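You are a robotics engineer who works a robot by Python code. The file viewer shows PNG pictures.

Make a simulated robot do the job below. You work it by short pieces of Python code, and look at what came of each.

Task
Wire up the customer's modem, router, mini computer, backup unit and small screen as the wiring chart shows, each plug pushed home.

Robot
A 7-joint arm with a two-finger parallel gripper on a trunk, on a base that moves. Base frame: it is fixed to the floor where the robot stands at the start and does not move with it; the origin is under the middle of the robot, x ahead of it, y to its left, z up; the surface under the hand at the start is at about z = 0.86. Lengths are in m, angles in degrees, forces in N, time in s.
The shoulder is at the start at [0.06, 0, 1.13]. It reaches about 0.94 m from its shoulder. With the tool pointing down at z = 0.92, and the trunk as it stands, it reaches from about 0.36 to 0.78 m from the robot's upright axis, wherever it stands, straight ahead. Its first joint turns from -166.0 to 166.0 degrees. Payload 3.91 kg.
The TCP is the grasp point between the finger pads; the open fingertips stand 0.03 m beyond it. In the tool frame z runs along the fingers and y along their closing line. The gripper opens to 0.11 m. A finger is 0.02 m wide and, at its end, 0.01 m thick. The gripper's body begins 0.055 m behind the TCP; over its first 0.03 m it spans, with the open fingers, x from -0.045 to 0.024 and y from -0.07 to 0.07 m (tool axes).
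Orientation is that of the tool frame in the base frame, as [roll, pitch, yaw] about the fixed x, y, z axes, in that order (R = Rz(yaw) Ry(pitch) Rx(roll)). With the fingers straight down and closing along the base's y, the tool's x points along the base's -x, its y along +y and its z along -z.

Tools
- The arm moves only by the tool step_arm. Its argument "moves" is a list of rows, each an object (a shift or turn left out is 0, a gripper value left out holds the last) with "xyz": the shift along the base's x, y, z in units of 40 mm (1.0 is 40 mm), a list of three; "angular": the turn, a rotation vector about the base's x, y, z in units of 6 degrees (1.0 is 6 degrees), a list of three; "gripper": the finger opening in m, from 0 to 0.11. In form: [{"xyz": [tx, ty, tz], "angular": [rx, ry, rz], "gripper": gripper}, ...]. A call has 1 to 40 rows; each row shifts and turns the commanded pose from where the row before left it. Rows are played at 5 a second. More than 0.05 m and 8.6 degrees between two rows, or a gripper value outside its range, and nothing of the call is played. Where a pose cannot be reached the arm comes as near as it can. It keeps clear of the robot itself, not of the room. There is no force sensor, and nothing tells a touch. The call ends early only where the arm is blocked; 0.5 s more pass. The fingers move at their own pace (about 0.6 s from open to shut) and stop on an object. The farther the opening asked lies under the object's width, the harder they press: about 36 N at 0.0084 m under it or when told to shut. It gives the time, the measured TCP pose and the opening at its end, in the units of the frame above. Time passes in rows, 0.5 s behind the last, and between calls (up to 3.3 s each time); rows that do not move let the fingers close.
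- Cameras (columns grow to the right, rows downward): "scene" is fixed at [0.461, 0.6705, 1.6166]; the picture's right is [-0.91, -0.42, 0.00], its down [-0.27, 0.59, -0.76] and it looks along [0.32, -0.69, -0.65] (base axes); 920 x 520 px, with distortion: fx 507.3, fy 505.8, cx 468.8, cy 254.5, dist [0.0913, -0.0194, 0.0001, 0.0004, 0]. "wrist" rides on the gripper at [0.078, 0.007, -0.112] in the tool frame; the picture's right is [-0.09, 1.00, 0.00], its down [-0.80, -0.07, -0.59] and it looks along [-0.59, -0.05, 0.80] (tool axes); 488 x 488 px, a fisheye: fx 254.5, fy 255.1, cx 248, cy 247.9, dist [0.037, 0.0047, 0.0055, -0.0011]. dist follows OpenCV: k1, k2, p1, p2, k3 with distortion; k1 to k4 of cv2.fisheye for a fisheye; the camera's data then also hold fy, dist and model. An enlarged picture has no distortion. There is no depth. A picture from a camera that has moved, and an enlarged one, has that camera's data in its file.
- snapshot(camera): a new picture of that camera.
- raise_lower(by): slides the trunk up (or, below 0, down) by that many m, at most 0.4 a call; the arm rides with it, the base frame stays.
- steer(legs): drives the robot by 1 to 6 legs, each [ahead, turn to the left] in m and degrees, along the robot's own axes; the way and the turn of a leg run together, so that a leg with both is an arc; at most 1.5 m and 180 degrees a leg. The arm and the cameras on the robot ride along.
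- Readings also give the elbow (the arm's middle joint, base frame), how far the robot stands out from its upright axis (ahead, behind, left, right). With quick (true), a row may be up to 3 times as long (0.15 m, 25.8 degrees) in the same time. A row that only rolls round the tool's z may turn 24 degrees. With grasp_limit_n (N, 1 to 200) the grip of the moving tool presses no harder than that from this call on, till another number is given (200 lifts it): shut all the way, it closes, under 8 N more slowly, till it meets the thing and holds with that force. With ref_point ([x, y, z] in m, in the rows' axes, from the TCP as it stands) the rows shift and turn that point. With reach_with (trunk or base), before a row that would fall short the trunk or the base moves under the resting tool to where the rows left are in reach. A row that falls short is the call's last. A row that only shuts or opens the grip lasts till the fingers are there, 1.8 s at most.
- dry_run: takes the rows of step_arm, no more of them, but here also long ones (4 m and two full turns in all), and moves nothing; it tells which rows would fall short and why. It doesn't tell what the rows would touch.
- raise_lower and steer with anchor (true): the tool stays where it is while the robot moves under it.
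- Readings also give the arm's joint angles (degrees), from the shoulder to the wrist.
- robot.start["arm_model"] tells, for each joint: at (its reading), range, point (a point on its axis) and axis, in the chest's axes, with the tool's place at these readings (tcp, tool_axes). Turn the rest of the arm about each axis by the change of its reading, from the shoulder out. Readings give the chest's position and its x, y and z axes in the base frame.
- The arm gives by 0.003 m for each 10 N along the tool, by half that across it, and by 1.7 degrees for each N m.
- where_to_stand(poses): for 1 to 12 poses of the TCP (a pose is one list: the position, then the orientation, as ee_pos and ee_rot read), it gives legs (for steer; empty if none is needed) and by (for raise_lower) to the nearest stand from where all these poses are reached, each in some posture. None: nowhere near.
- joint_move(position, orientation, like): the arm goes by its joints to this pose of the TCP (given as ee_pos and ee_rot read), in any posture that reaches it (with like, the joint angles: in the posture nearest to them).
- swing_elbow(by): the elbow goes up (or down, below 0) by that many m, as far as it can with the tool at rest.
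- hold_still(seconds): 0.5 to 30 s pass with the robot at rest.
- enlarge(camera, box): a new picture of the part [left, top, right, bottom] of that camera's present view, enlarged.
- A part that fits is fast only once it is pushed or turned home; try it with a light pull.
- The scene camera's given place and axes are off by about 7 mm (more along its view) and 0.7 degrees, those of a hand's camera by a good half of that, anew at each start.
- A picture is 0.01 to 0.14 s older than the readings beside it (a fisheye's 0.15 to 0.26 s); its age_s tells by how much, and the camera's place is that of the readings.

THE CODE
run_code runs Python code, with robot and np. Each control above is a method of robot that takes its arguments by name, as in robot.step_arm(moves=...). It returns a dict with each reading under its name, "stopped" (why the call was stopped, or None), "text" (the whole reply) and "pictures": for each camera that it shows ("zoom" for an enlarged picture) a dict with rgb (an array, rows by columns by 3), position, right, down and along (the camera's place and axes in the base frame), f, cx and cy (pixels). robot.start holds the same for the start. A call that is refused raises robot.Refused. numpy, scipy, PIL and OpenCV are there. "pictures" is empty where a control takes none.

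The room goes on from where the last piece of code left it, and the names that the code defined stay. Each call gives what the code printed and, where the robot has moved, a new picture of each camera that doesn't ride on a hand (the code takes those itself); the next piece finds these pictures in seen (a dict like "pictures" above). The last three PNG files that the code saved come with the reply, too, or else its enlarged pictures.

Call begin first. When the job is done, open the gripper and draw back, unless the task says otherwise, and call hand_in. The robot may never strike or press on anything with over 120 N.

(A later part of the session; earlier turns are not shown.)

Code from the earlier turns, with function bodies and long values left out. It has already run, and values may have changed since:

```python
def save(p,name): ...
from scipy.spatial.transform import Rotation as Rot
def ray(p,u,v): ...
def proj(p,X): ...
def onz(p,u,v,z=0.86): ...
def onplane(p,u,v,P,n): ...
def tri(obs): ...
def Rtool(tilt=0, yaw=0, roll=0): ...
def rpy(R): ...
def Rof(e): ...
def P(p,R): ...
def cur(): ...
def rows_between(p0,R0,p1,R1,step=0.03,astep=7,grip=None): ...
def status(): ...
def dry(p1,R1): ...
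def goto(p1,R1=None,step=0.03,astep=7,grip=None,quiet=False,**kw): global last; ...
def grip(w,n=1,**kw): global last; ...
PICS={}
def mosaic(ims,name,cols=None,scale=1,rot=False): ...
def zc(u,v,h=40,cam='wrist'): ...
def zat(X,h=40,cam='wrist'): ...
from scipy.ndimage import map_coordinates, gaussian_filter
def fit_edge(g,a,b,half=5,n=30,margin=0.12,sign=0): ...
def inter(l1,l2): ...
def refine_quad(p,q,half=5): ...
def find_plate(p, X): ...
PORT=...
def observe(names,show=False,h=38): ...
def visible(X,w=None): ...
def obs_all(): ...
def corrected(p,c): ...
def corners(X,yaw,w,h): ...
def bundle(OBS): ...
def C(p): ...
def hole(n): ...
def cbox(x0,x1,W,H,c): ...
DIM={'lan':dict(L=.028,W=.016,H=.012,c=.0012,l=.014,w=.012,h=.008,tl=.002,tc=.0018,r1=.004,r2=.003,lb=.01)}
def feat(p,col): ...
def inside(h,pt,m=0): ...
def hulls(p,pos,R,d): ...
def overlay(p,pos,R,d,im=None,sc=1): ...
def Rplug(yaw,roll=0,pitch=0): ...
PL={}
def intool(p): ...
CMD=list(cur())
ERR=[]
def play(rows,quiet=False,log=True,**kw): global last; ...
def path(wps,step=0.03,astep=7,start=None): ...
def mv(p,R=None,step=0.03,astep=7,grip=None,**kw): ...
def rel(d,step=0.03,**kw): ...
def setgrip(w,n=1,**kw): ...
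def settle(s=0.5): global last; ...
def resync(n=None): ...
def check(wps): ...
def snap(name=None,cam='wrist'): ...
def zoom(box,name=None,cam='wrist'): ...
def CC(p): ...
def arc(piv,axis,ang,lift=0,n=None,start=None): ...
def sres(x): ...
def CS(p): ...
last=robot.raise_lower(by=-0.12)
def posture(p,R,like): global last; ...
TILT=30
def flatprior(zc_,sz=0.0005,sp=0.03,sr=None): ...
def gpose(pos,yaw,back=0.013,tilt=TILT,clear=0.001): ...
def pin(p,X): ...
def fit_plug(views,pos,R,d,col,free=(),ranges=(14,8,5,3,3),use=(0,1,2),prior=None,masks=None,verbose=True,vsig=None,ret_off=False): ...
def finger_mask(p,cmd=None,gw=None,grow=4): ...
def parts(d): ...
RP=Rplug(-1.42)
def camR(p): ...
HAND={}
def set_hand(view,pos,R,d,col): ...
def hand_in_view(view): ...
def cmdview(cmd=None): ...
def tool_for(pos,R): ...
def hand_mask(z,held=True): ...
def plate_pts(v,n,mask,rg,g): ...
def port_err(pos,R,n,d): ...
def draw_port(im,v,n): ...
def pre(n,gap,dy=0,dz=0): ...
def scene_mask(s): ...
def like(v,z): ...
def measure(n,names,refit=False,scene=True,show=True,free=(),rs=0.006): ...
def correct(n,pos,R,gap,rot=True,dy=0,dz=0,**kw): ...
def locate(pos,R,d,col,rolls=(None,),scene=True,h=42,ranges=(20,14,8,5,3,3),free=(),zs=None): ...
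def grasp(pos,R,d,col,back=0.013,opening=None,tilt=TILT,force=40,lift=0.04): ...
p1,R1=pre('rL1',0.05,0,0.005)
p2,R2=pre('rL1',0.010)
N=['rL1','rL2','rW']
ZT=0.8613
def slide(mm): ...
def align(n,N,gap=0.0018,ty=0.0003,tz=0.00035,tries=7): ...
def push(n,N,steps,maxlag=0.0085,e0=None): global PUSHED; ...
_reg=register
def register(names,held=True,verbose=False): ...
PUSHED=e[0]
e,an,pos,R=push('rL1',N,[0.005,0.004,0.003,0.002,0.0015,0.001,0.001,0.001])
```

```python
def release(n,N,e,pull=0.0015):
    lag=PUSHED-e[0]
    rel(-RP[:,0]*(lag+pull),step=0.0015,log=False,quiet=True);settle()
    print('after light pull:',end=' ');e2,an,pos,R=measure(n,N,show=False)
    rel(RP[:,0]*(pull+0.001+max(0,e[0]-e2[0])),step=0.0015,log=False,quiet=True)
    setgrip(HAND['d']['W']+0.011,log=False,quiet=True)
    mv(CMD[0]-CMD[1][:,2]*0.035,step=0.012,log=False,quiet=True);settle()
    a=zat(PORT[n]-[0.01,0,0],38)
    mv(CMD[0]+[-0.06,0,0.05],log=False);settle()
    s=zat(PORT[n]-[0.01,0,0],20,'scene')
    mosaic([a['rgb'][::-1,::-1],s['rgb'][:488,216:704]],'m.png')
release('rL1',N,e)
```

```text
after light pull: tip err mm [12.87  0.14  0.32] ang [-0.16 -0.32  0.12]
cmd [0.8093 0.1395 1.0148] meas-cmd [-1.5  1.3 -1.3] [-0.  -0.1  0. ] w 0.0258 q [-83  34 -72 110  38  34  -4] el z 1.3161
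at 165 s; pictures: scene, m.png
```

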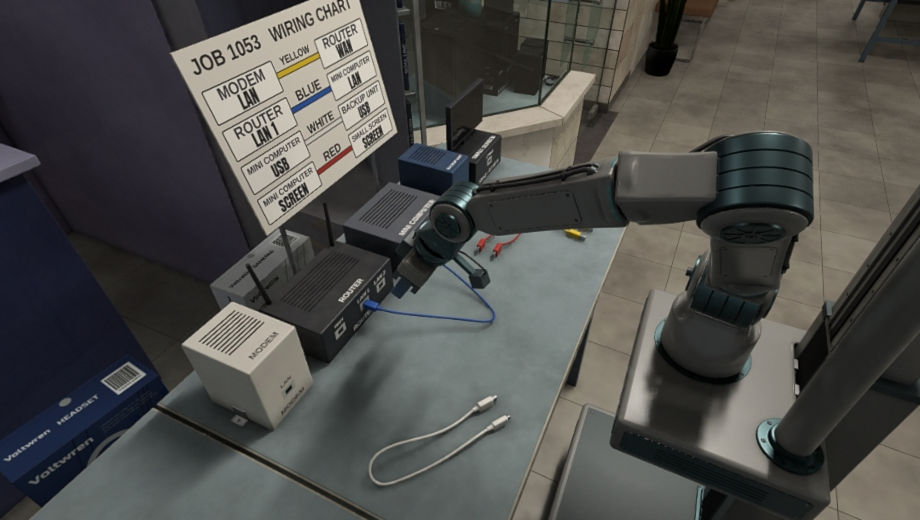

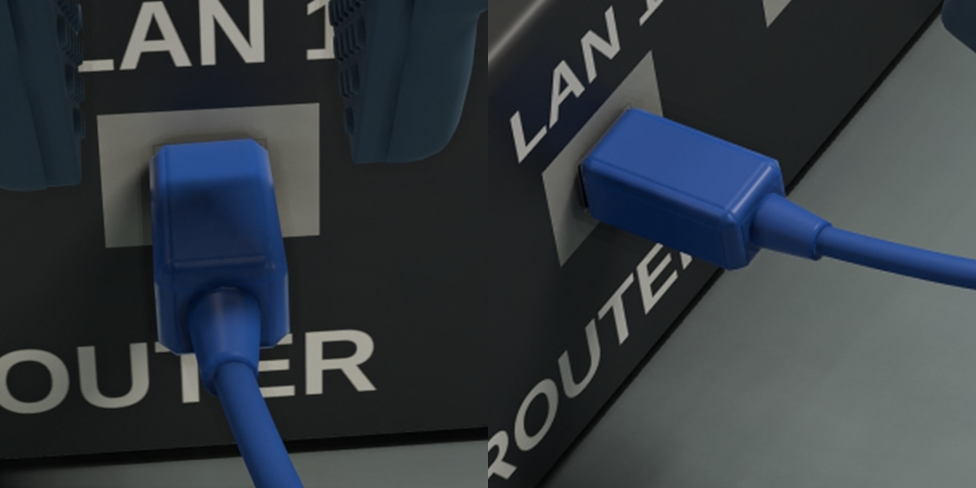

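```python
wb=C(PICS['wb'])
fw1=onz(wb,705-488,788-488,0.869);fw2=onz(wb,793-488,583-488,0.868);print(fw1,fw2, onz(wb,810-488,855-488,0.869),onz(wb,905-488,668-488,0.868))
cw=(fw1+fw2)/2+[0.005,0.007,0]
VW=[]
for p,R in (([0.70,0.15,0.98],Rtool(0,0)),([0.66,0.27,0.95],Rtool(10,55)),([0.67,0.19,0.95],Rtool(25,-35)),([0.66,0.25,0.95],Rtool(0,0))):
    mv(p,R,grip=0.09);settle()
    if p[1]!=0.15: VW.append(C(zat(cw,55)))
mv([0.72,0.05,1.02],Rtool(0,0));settle()
VW.append(CS(zat(cw,24,'scene')))
mosaic([v['rgb'][:488,:488] if v.get('cam')!='scene' else v['rgb'][:488,216:704] for v in VW],'m.png',2)
```

```text
[0.6194 0.2102 0.869 ] [0.5855 0.2307 0.868 ] [0.635  0.2319 0.869 ] [0.6011 0.2521 0.868 ]
cmd [0.7  0.15 0.98] meas-cmd [-2.6  0.6 -0.6] [ 0.1  0.1 -0. ] w 0.0899 q [-82  32 -68 110  34  61  -1] el z 1.3228 
cmd [0.66 0.27 0.95] meas-cmd [-3.2  1.9 -0.8] [-0.2 -0.1  0.3] w 0.0899 q [-84  27 -50 112  34  45 -40] el z 1.3341 
cmd [0.67 0.19 0.95] meas-cmd [-2.4 -1.3 -0.9] [ 0.1 -0.1 -0.1] w 0.0899 q [-107   52  -85  118   40   49   40] el z 1.2394 
cmd [0.66 0.25 0.95] meas-cmd [-0.   1.5  0.1] [ 0.   0.1 -0.1] w 0.0899 q [-90  38 -64 107  40  61   9] el z 1.299 
cmd [0.72 0.05 1.02] meas-cmd [-1.9  0.7 -0.2] [ 0.1  0.1 -0.1] w 0.0899 q [-76  26 -74 111  28  64 -10] el z 1.3456
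at 178 s; pictures: scene, m.png
```

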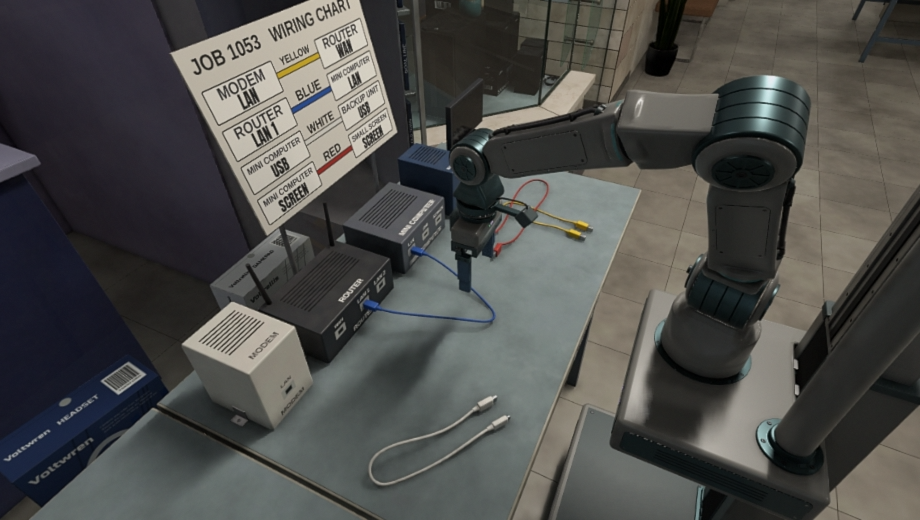

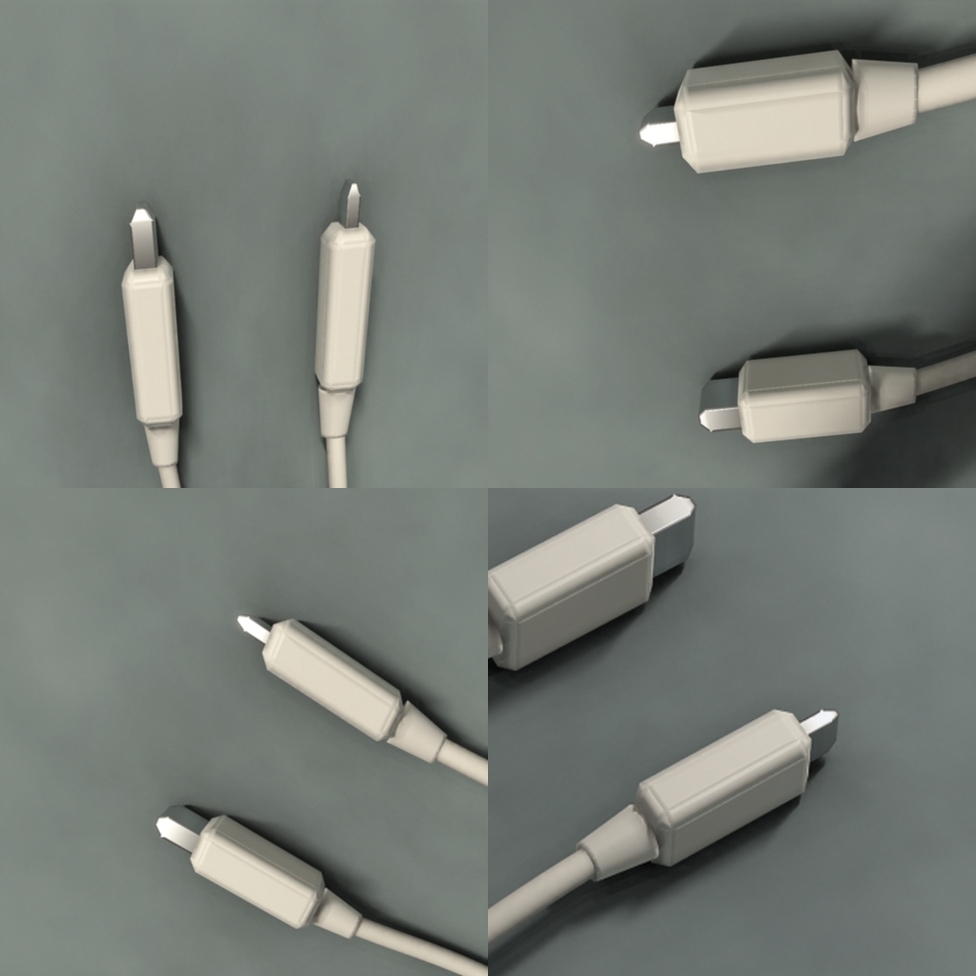

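```python
resync(5)
def feat(p,col):
    im=p['rgb'].astype(float); R,G,B=im[...,0],im[...,1],im[...,2]; s=im.mean(2)+25
    f={'blue':(B-(R+G)/2)/s,'yellow':((R+G)/2-B)/s,'red':(R-(G+B)/2)/s,'white':(R-G)/s*3+np.log(s)*0.8}[col]
    return gaussian_filter(f,0.9),gaussian_filter(np.log(s)+2*(R-G)/s,0.9)
VV=[wb]+VW
DIM['usba']=dict(DIM['lan'],W=.016,H=.009,c=.0015,l=.0115,w=.012,h=.0045,tl=.002,tc=.0014)
DIM['usbc']=dict(DIM['lan'],W=.0125,H=.009,c=.0015,l=.008,w=.0083,h=.0026,tl=.0015,tc=.0008)
fr=('L','W','H','c','l','w','h','r1','r2')
PL['w1']=fit_plug(VV,fw1,Rplug(-125.5,90),DIM['usba'],'white',free=fr,vsig=[.6]*4+[.4],ranges=(16,12,8,5,4,3,3))
o1=fit_plug.off
PL['w2']=fit_plug(VV,fw2,Rplug(-126,90),DIM['usbc'],'white',free=fr,vsig=[.6]*4+[.4],ranges=(16,12,8,5,4,3,3))
o2=fit_plug.off
ims=[]
for v,a_,b_ in zip(VV,o1,o2):
    im=overlay(v,PL['w1'][0]+a_,*PL['w1'][1:]);im=overlay(v,PL['w2'][0]+b_,*PL['w2'][1:],im=im);ims.append(im[:488,:488] if v.get('cam')!='scene' else im[:488,216:704])
mosaic(ims,'m.png',3)
```

```text
resync 5 [-2.02  0.68 -0.48  0.02  0.03  0.  ] sd [1.09 1.1  0.38 0.11 0.09 0.14]
n [110, 123, 131, 124, 175] med px [0.2, 0.15, 0.21, 0.23, 0.29] pos [0.6193 0.2091 0.8686] rpy [  89.6    0.  -125.4] {'L': 28.1, 'W': 17.08, 'H': 10.04, 'c': 2.02, 'l': 8.85, 'w': 12.08, 'h': 4.23, 'r1': 4.29, 'r2': 3.11} [[-0.1, -0.5, -0.0], [0.8, 0.6, 0.2], [-0.2, 0.1, -0.1], [-0.9, -0.2, -0.1], [0.1, -0.0, 0.1]]
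n [116, 122, 156, 126, 158] med px [0.15, 0.15, 0.12, 0.06, 0.17] pos [0.5851 0.2301 0.8671] rpy [  89.7    0.1 -125. ] {'L': 28.05, 'W': 14.01, 'H': 9.04, 'c': 2.0, 'l': 6.24, 'w': 8.4, 'h': 2.26, 'r1': 4.25, 'r2': 3.09} [[-0.1, -0.5, 0.0], [0.8, 0.7, 0.1], [-0.1, 0.0, -0.1], [-0.9, -0.2, -0.0], [0.1, -0.0, 0.0]]
at 178 s; pictures: m.png
```

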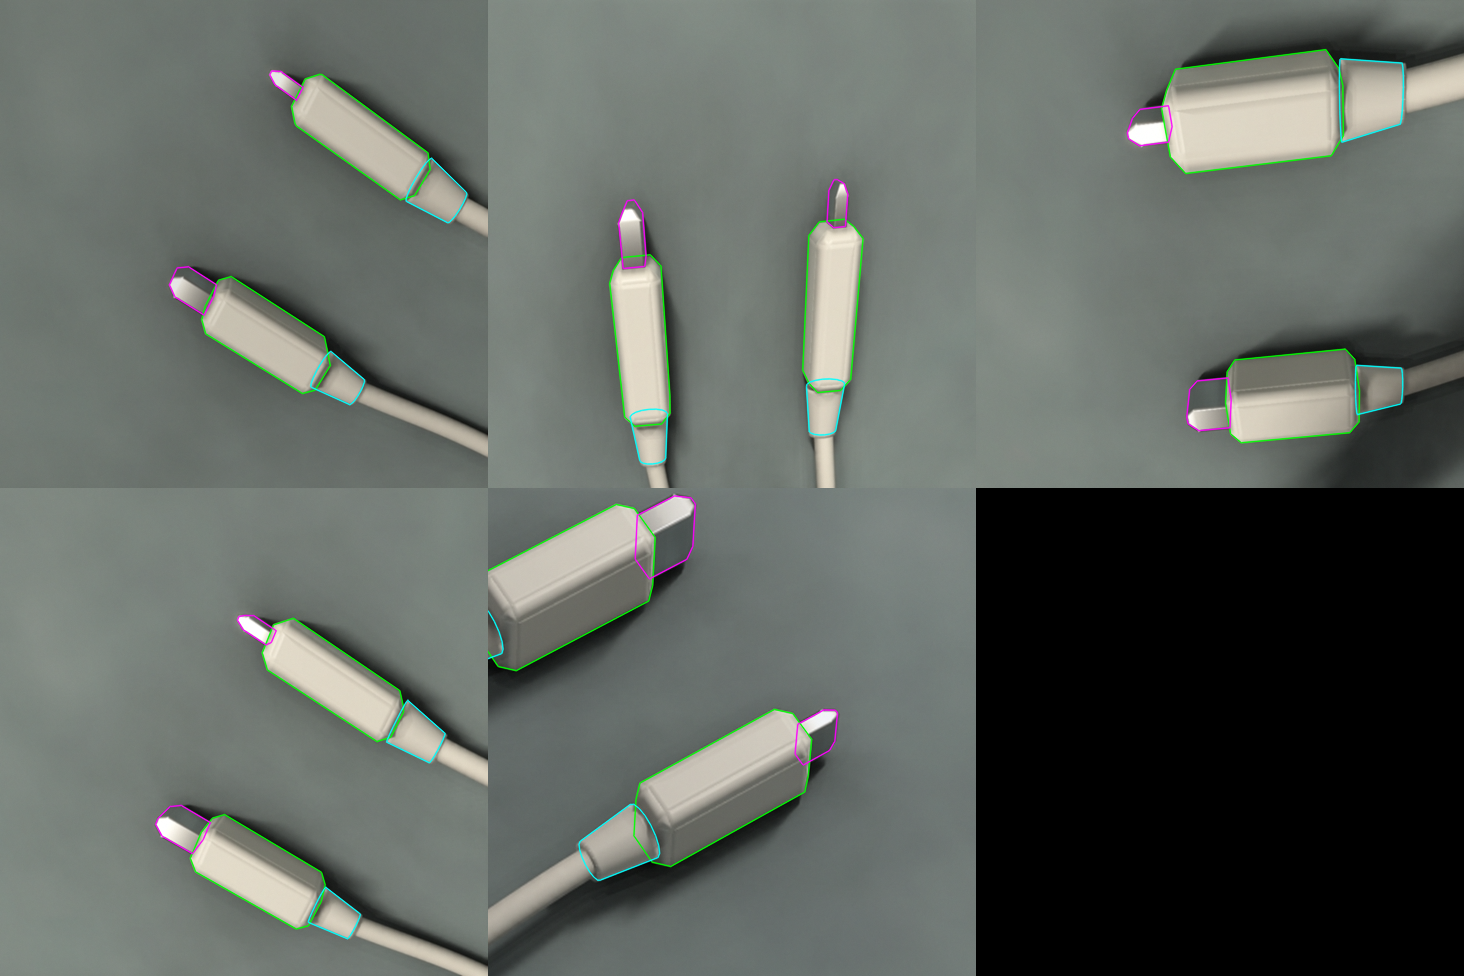

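```python
DIM['usba']=dict(PL['w1'][2],L=.028,W=.017,H=.010,c=.002,l=.0089,w=.012,h=.0045)
DIM['usbc']=dict(PL['w2'][2],L=.028,W=.014,H=.009,c=.002,l=.0063,w=.0084,h=.0024)
ZT=0.8602
CERR={}
def camlog():
    w=snap();CERR[len(CERR)]=C(w)['position']-CC(w)['position']
def camsync(n=4,amp=0.004):
    p0=CMD[0].copy();E=[]
    for k in range(n):
        mv(p0+np.array([[1,0,1],[-1,0,0],[0,1,1],[0,-1,0]][k%4])*amp*(k<n-1),quiet=True,log=False);settle()
        w=snap();v,u=C(w),CC(w)
        Rt=camR(v)@camR(u).T@CMD[1]
        off=CMD[1].T@(u['position']-CMD[0])
        E.append(np.r_[v['position']-Rt@off-CMD[0],Rot.from_matrix(Rt@CMD[1].T).as_rotvec()])
    E=np.array(E);m=E.mean(0);print('camsync mm',np.round(m[:3]*1e3,2),'sd',np.round(E[:,:3].std(0)*1e3,2),'deg',np.round(np.degrees(m[3:]),2))
    CMD[0]=CMD[0]+m[:3];CMD[1]=Rot.from_rotvec(m[3:]).as_matrix()@CMD[1];ERR.clear()
def flip_grip(key,col,toolyaw_add,side,ang=50):
    global FL
    pos,R,d=PL[key];yaw=rpy(R)[2];ax=Rplug(yaw)[:,0];c=pos-ax*0.014
    mv([c[0],c[1],0.945],Rtool(0,yaw+toolyaw_add),grip=d['H']+0.014);camsync()
    a=zat(c,42);v=CC(a)
    pos,R,d=fit_plug([v],pos,R,d,col,prior=flatprior(ZT+d['W']/2,0.0002,0.01),masks=[finger_mask(v,grow=3)],ranges=(14,8,5,3,3))
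    yaw=rpy(R)[2];ax=Rplug(yaw)[:,0];nl=Rplug(yaw)[:,1];c=pos-ax*0.014
    g=np.array([c[0],c[1],ZT+max(0.0095,d['W']-0.007)+0.03]);Rg=Rtool(0,yaw+toolyaw_add)
    piv=np.array([c[0],c[1],ZT])+side*nl*d['H']/2
    wps=arc(piv,-side*ax,ang,0.0028,start=(g,Rg));check([(g,Rg)]+wps)
    mv(g+[0,0,0.018],Rg,quiet=True);mv(g,step=0.009,quiet=True)
    setgrip(0,grasp_limit_n=15,log=False);settle()
    FL=dict(wps=wps,c=c,yaw=yaw,d=d,ta=toolyaw_add,nl=nl*side)
    mosaic([overlay(v,pos,R,d),zat(c,42)],'m.png',rot=True)
def flip_roll():
    play(path(FL['wps']),log=False);settle();c=FL['c'];ims=[zat(c,45)]
    tz=CMD[1][:,2]
    mv(CMD[0]+[0,0,0.0015],grip=FL['d']['H']+0.0055,log=False,quiet=True);ims.append(zat(c,45))
    mv(CMD[0]-tz*0.012+[0,0,0.002],step=0.003,log=False,quiet=True);ims.append(zat(c,45))
    mv(CMD[0]-tz*0.02+[0,0,0.02],step=0.02,quiet=True)
    mv([c[0],c[1],0.955],Rtool(0,FL['yaw']+FL['ta']),grip=0.08);settle()
    a=zat(c,55);ims.append(a);mosaic(ims,'m.png',2,rot=True);return a
flip_grip('w1','white',180,+1)
```

```text
cmd [0.6274 0.2206 0.945 ] meas-cmd [1.1 1.1 0.3] [0.1 0.2 0.3] w 0.0244 q [-87  26 -54 116  27  52 -37] el z 1.3387 
camsync mm [ 0.8  -1.66  0.57] sd [0.76 0.72 0.7 ] deg [0.05 0.3  0.13]
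n [157] med px [0.21] pos [0.6194 0.2098 0.8688] rpy [  89.7    0.  -125.2] {} 
every row is in reach
cmd [0.6275 0.2212 0.9003] meas-cmd [ 0.   0.5 -0.3] [-0.4 -0.4 -0.1] w 0.009 q [-84  31 -50 118  32  46 -41] el z 1.3213
at 188 s; pictures: scene, m.png
```

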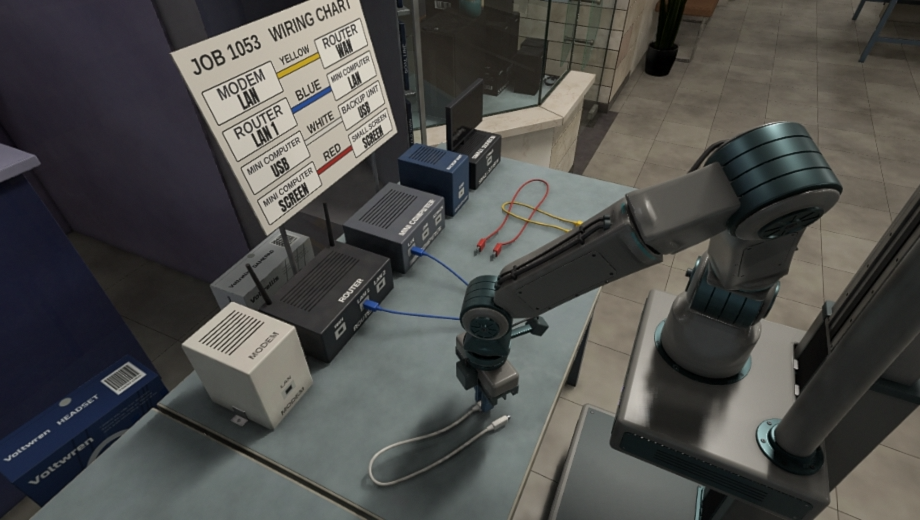

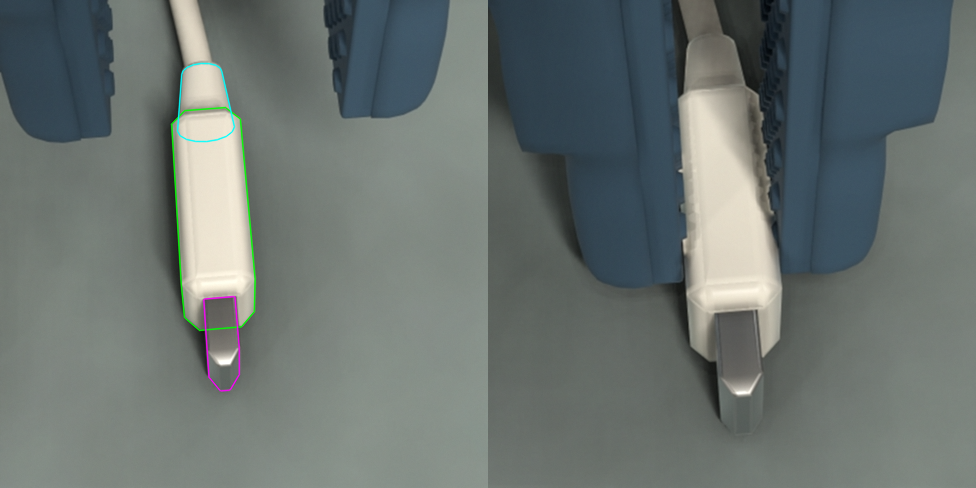

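```python
a=flip_roll()
```

```text
cmd [0.654  0.2025 0.8926] meas-cmd [-0.8  2.  -1.3] [-0.2 -0.3  0.2] w 0.009 q [-44  42 -30 105  54  86 -70] el z 1.2671 
cmd [0.6275 0.2212 0.955 ] meas-cmd [ 0.2  0.6 -0.4] [ 0.2 -0.5  0. ] w 0.0801 q [-84  23 -50 115  23  51 -33] el z 1.35
at 196 s; pictures: scene, m.png
```

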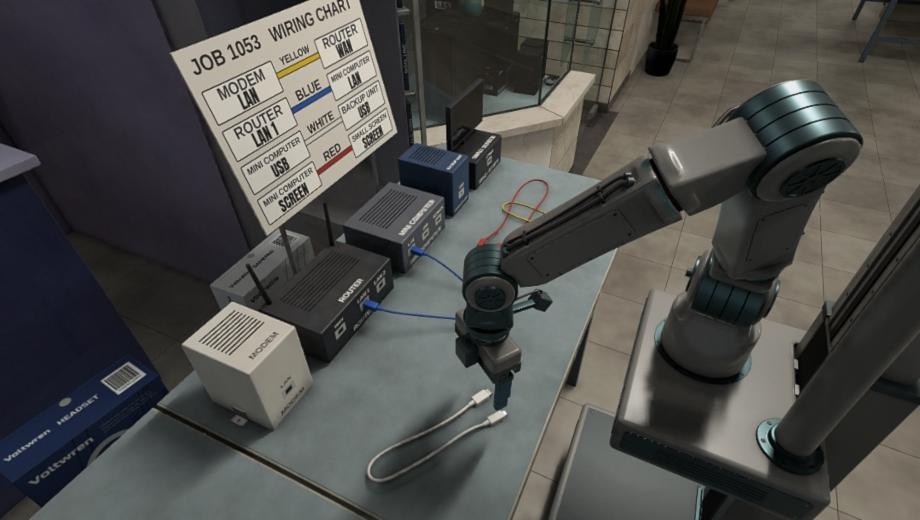

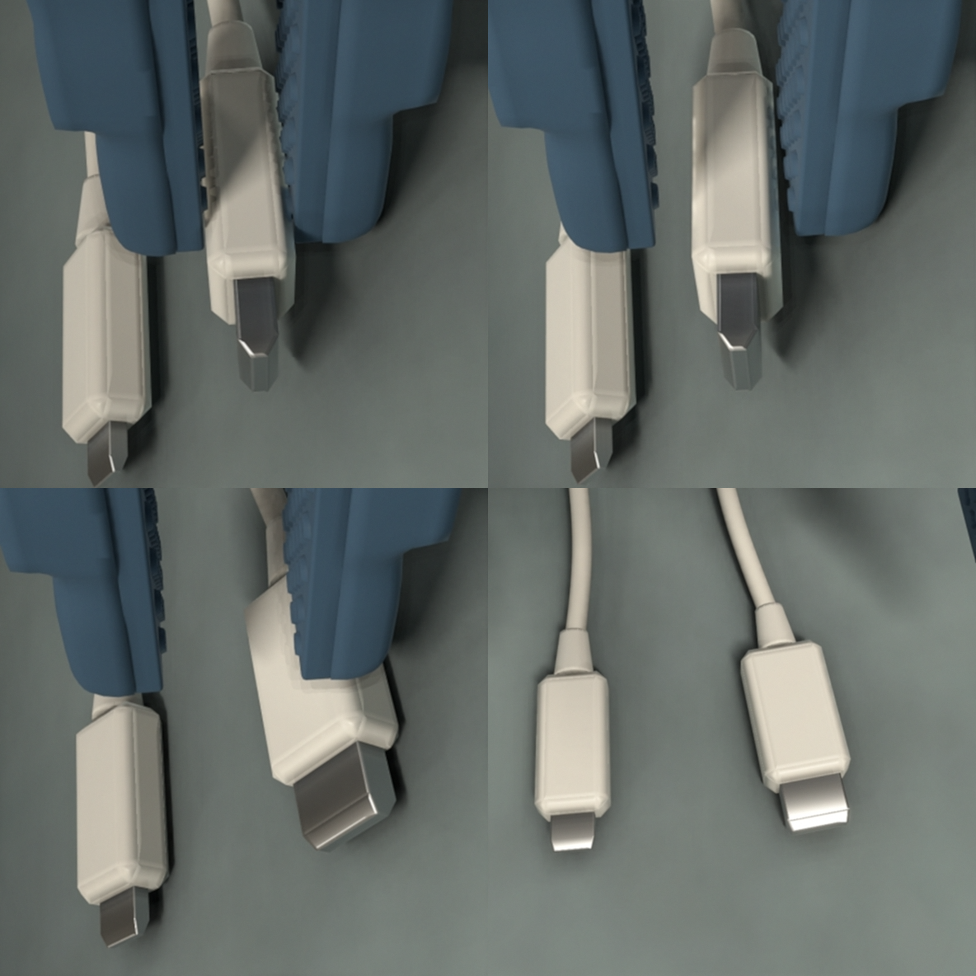

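```python
va=C(a)
q1=onz(va,487-(808-488),487-(782-488),0.868);q2=onz(va,487-(572-488),487-(812-488),0.866);print(q1,q2)
mv([0.67,0.19,0.955],Rtool(20,-35));settle();vb=C(zat((q1+q2)/2+[0.005,0.007,0],55))
mv([0.70,0.10,1.02],Rtool(0,0));settle();vs_=CS(zat((q1+q2)/2,24,'scene'));big=zat([0.68,0.28,0.87],70,'scene')
VV=[va,vb,vs_]
PL['w1']=fit_plug(VV,q1,Rplug(-122,0,-10),DIM['usba'],'white',vsig=[.6,.6,.4],ranges=(24,16,12,8,5,4,3,3));o1=fit_plug.off
PL['w2']=fit_plug(VV,q2,Rplug(-126,0),DIM['usbc'],'white',vsig=[.6,.6,.4],ranges=(24,16,12,8,5,4,3,3));o2=fit_plug.off
ims=[]
for v,a_,b_ in zip(VV,o1,o2):
    im=overlay(v,PL['w1'][0]+a_,*PL['w1'][1:]);im=overlay(v,PL['w2'][0]+b_,*PL['w2'][1:],im=im);ims.append(im[:488,:488] if v.get('cam')!='scene' else im[:488,216:704])
mosaic(ims,'m.png',3);save(big,'s.png')
```

```text
[0.6315 0.1988 0.868 ] [0.5939 0.2238 0.866 ]
cmd [0.67  0.19  0.955] meas-cmd [-0.7  1.9 -0.7] [-0.4  0.2  0.1] w 0.0801 q [-103   45  -80  116   34   49   44] el z 1.2735 
cmd [0.7  0.1  1.02] meas-cmd [-1.   1.3 -1.1] [-0.4 -0.   0.3] w 0.0801 q [-80  23 -69 111  24  63   1] el z 1.3554 
n [126, 133, 184] med px [0.37, 0.26, 0.35] pos [0.6335 0.1992 0.865 ] rpy [   1.     0.  -119.4] {} [[-0.8, 0.7, -0.2], [0.3, -0.7, 0.1], [0.2, -0.0, 0.1]]
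n [115, 160, 167] med px [0.21, 0.14, 0.48] pos [0.5946 0.2233 0.8646] rpy [  -0.7   -0.6 -125. ] {} [[-0.7, 0.5, -0.1], [0.4, -0.8, 0.2], [0.2, 0.1, -0.0]]
at 202 s; pictures: scene, m.png, s.png
```

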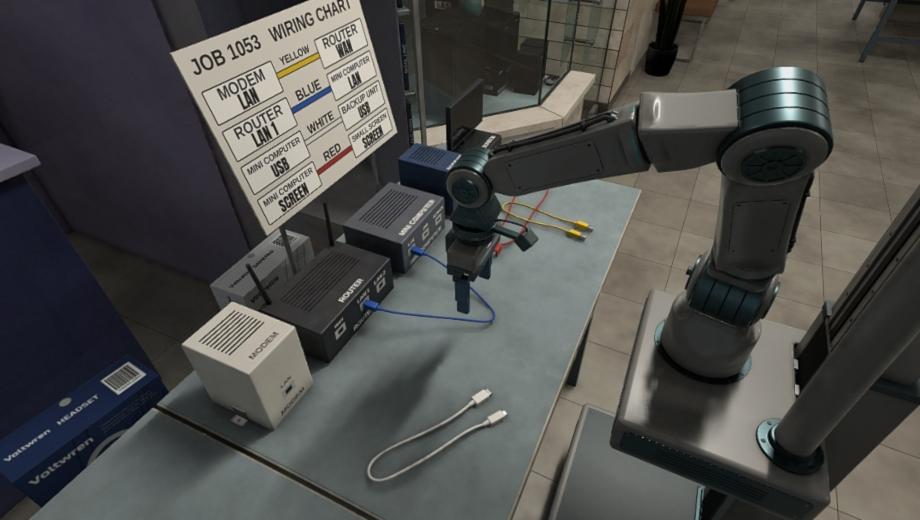

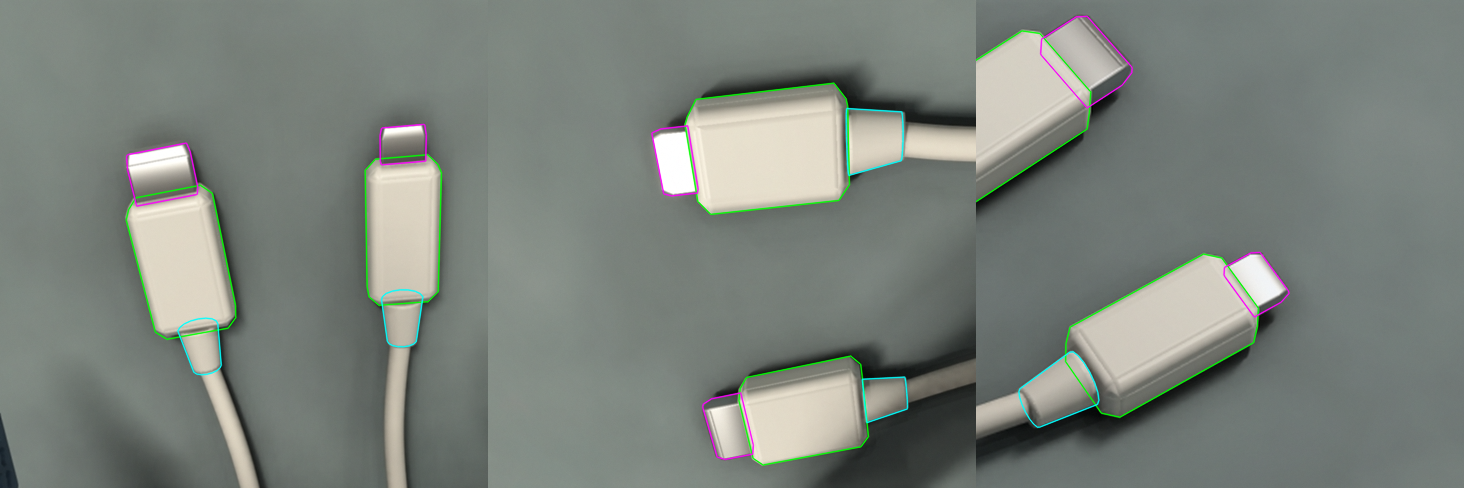

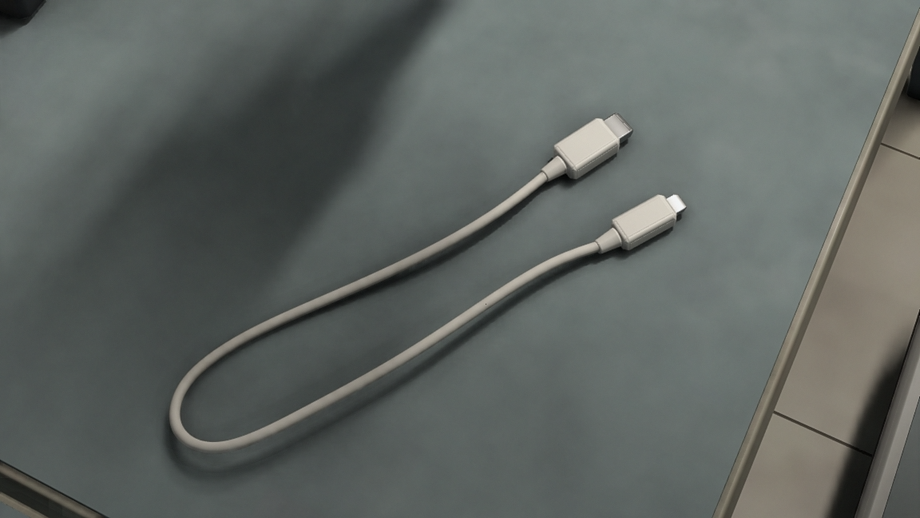

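```python
pos,R,d=PL['w1'];yaw=rpy(R)[2]
g,Rg=gpose(pos,yaw,back=0.014)
w=[(g+[0,0,0.10],Rtool(15,-60)),(g+[0,0,0.08],Rg),(g,Rg)]
check(w)
mv(*w[0],grip=0.03);mv(*w[1]);print(last['text'])
```

```text
every row is in reach
cmd [0.6478 0.2244 0.9922] meas-cmd [0.5 1.6 0. ] [-0.1  0.3 -0.3] w 0.038 q [-103   49  -84  107   36   69   69] el z 1.2595 
cmd [0.6478 0.2244 0.9722] meas-cmd [-1.2  2.4 -0.1] [ 0.1  0.2 -0.1] w 0.0302 q [-90  66 -86  92  40 101 118] el z 1.1631 
t: 206.6
ee_pos: [0.6466, 0.2268, 0.9721]
ee_rot: [-179.7, 30.0, 60.6]
gripper_width: 0.0302
joint angles: [-90.3, 66.3, -86.0, 91.6, 40.4, 100.7, 118.3]
elbow: [0.3477, 0.2769, 1.1631]
joints allow a turn about the tool's z of: [60.0, -340.0]
trunk travel left (down, up): [-0.455, 0.155]
robot x, y, heading: [0.2503, -0.0759, -0.1]
stands out: [0.494, 0.25, 0.451, 0.258]
chest position: [0.2525, -0.0709, 1.0103]
chest axes: [[1.0, -0.0012, 0.0002], [0.0012, 1.0, -0.0002], [-0.0002, 0.0002, 1.0]]
at 207 s; pictures: scene
```

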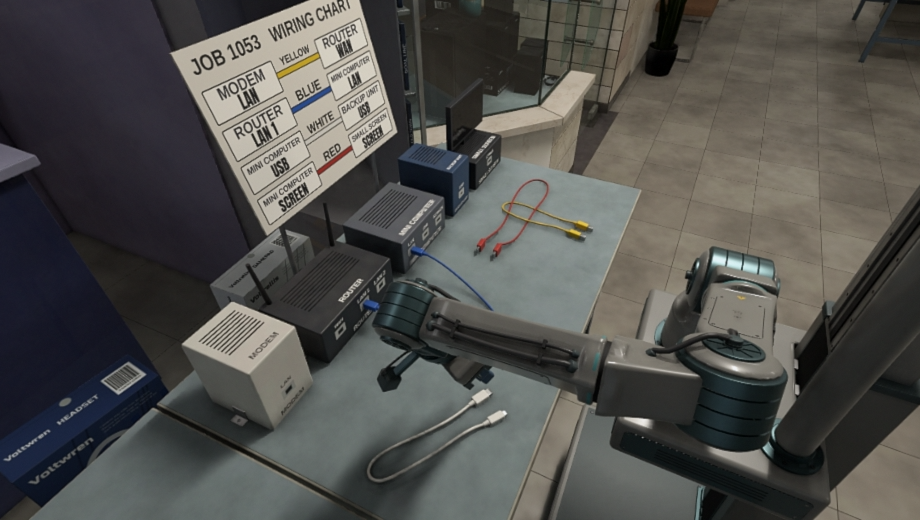

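```python
mv(g+[0,0,0.035]);camsync()
grasp(*PL['w1'],'white',back=0.014)
```

```text
cmd [0.6478 0.2244 0.9272] meas-cmd [-0.5  2.2 -0.4] [ 0.3  0.3 -0.1] w 0.0302 q [-90  69 -83  94  43  97 119] el z 1.143 
camsync mm [ 0.67  1.69 -0.72] sd [0.76 0.22 0.41] deg [0.24 0.19 0.02]
n [174] med px [0.32] pos [0.6326 0.1979 0.8653] rpy [   0.4    0.2 -119.1] {} 
cmd [0.6467 0.2232 0.8922] meas-cmd [-0.1  0.6  0.6] [-0.1  0.  -0.3] w 0.0294 q [-90  72 -81  96  46  94 119] el z 1.1227 
n [175] med px [0.69] pos [0.6314 0.1975 0.8655] rpy [  -0.6   -0.3 -119. ] {} 
cmd [0.6467 0.2232 0.8922] meas-cmd [0.4 0.4 0.2] [-0.1  0.  -0.3] w 0.0157 q [-90  72 -81  96  46  94 119] el z 1.1227 
cmd [0.6467 0.2232 0.9322] meas-cmd [-0.5  0.3  0.1] [-0.1  0.  -0.2] w 0.0157 q [-90  69 -84  94  43  97 118] el z 1.1434 
n [67] med px [0.14] pos [0.6321 0.197  0.9057] rpy [  -0.3    0.  -118.7] {} 
shift in hand [0.15 0.88 0.22] [0.27 0.3  0.25]
at 216 s; pictures: scene, g.png
```

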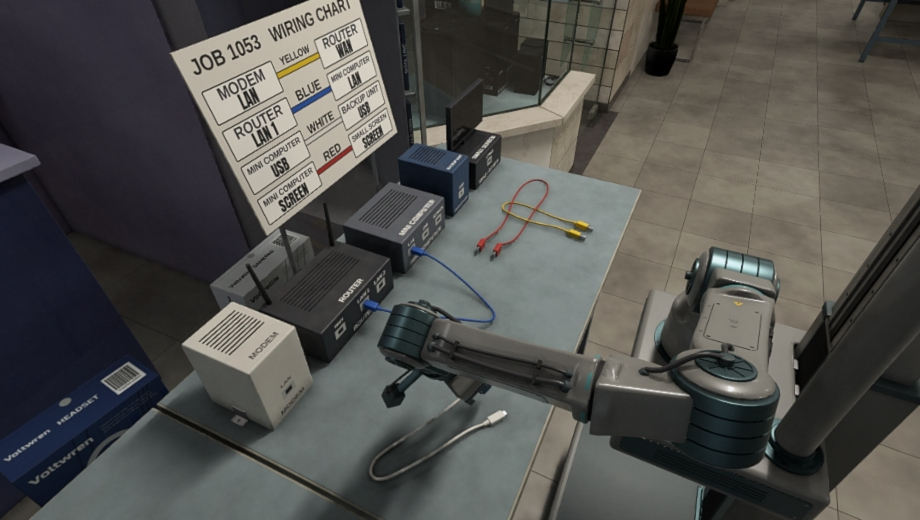

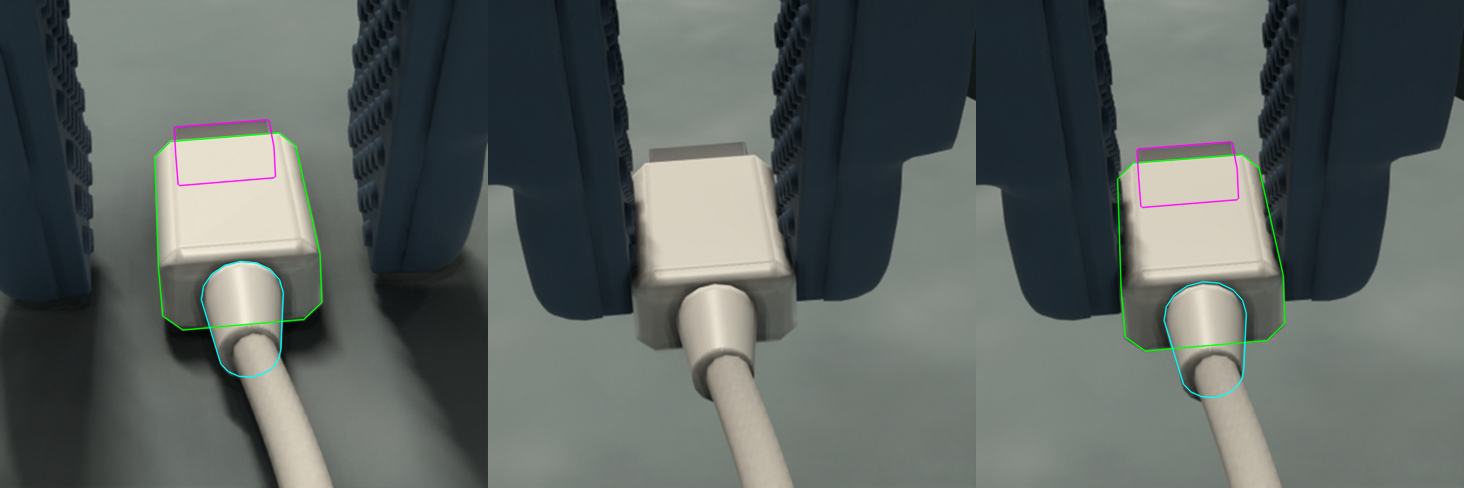

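```python
def plugpose(p,yaw,roll=0,pitch=0): return tool_for(np.array(p,float),Rplug(yaw,roll,pitch))
p1,R1=pre('pcU',0.05,0,0.02)
w=[plugpose([0.63,0.15,0.94],-100),plugpose([0.65,0.03,0.95],-75),plugpose([0.73,-0.07,0.95],-35),(p1,R1)]
check(w)
play(path(w,0.02,5));settle()
big=zat([0.72,0.1,0.87],110,'scene');save(big,'s.png')
```

```text
every row is in reach
cmd [ 0.8175 -0.0949  0.9554] meas-cmd [-1.5  0.8 -0.2] [ 0.2 -0.3  0. ] w 0.0157 q [-14  16 -20 122  30  14 -28] el z 1.3633
at 223 s; pictures: scene, s.png
```

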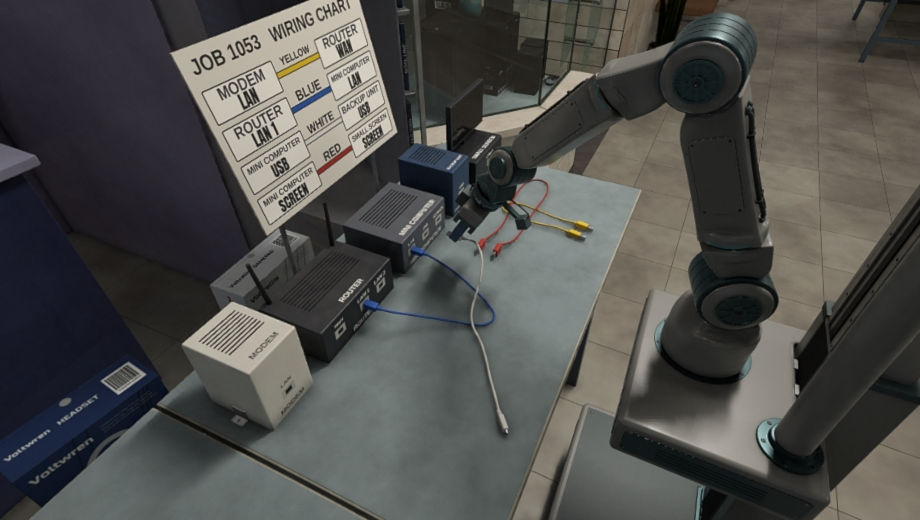

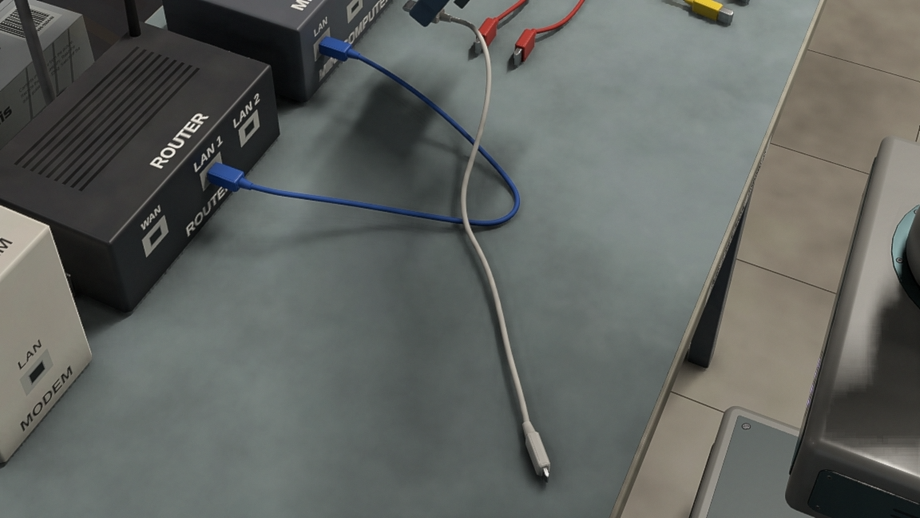

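```python
p2,R2=pre('pcU',0.010);mv(p2+[-0.02,0,0],R2,step=0.012,quiet=True);mv(p2,step=0.01);settle()
N=['pcU','pcS','pcL','bk']
e,an,pos,R=measure('pcU',N,refit=True)
```

```text
cmd [ 0.8575 -0.0959  0.9354] meas-cmd [-1.7 -0.7 -0.7] [ 0.2 -0.3 -0.1] w 0.0157 q [-11  23 -16 116  32  14 -30] el z 1.3473 
n [101, 33] med px [0.53, 0.57] pos [ 0.8842 -0.0973  0.9091] rpy [ 0.3 -0.2 -1.8] {} [[-0.0, 0.0, -0.0], [0.0, -0.0, 0.0]]
refit shift mm [-1.23 -0.05  0.36]
tip err mm [-13.35  -0.66   0.22] ang [ 0.33 -0.2  -0.33]
at 225 s; pictures: scene, m.png
```

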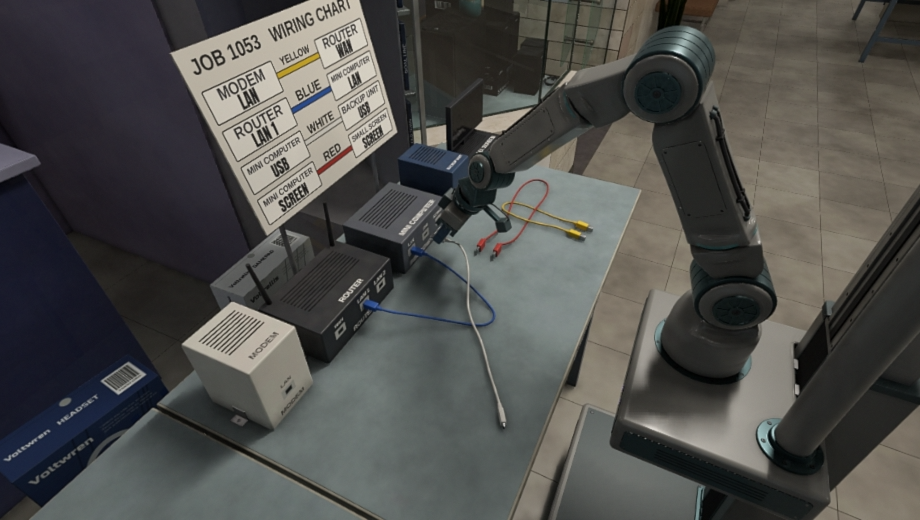

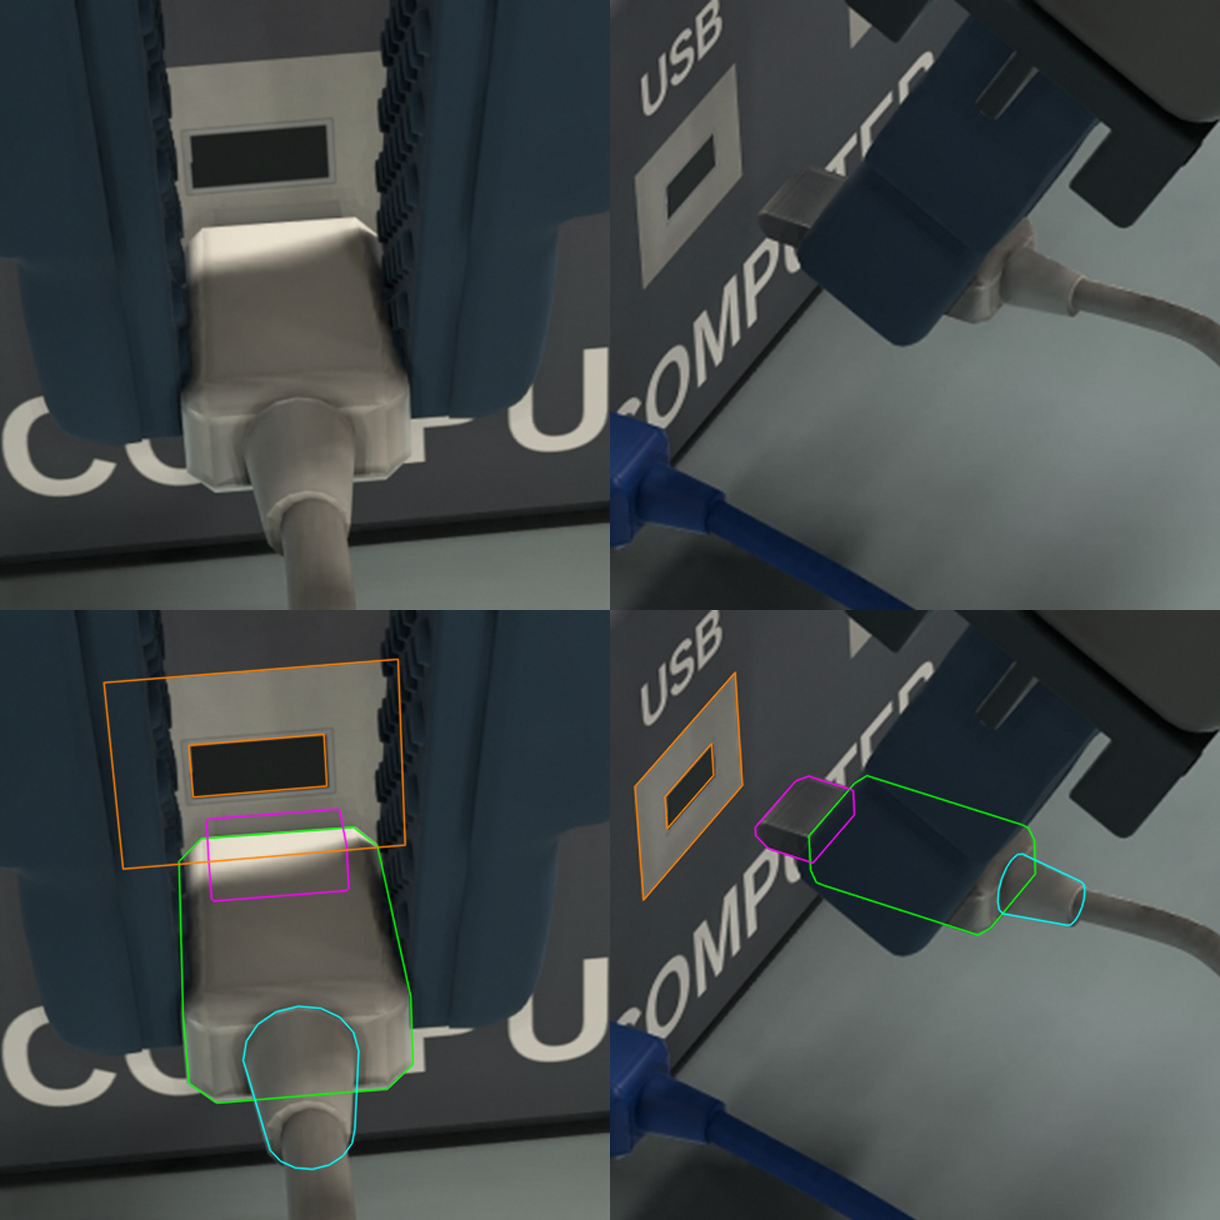

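```python
e,an,pos,R=align('pcU',N)
PUSHED=e[0]
e,an,pos,R=push('pcU',N,[0.005])
```

```text
tip err mm [-13.35  -0.66   0.22] ang [ 0.33 -0.2  -0.33]
tip err mm [-0.8   0.22 -0.11] ang [ 0.31 -0.16 -0.24]
tip err mm [-0.8   0.22 -0.11] ang [ 0.31 -0.16 -0.24]
tip err mm [ 2.25  0.36 -0.03] ang [-0.08  0.07 -0.22]
   depth 2.2 lag 2.0
tip err mm [ 2.24  0.36 -0.03] ang [-0.08  0.07 -0.22]
at 228 s; pictures: scene, m.png
```

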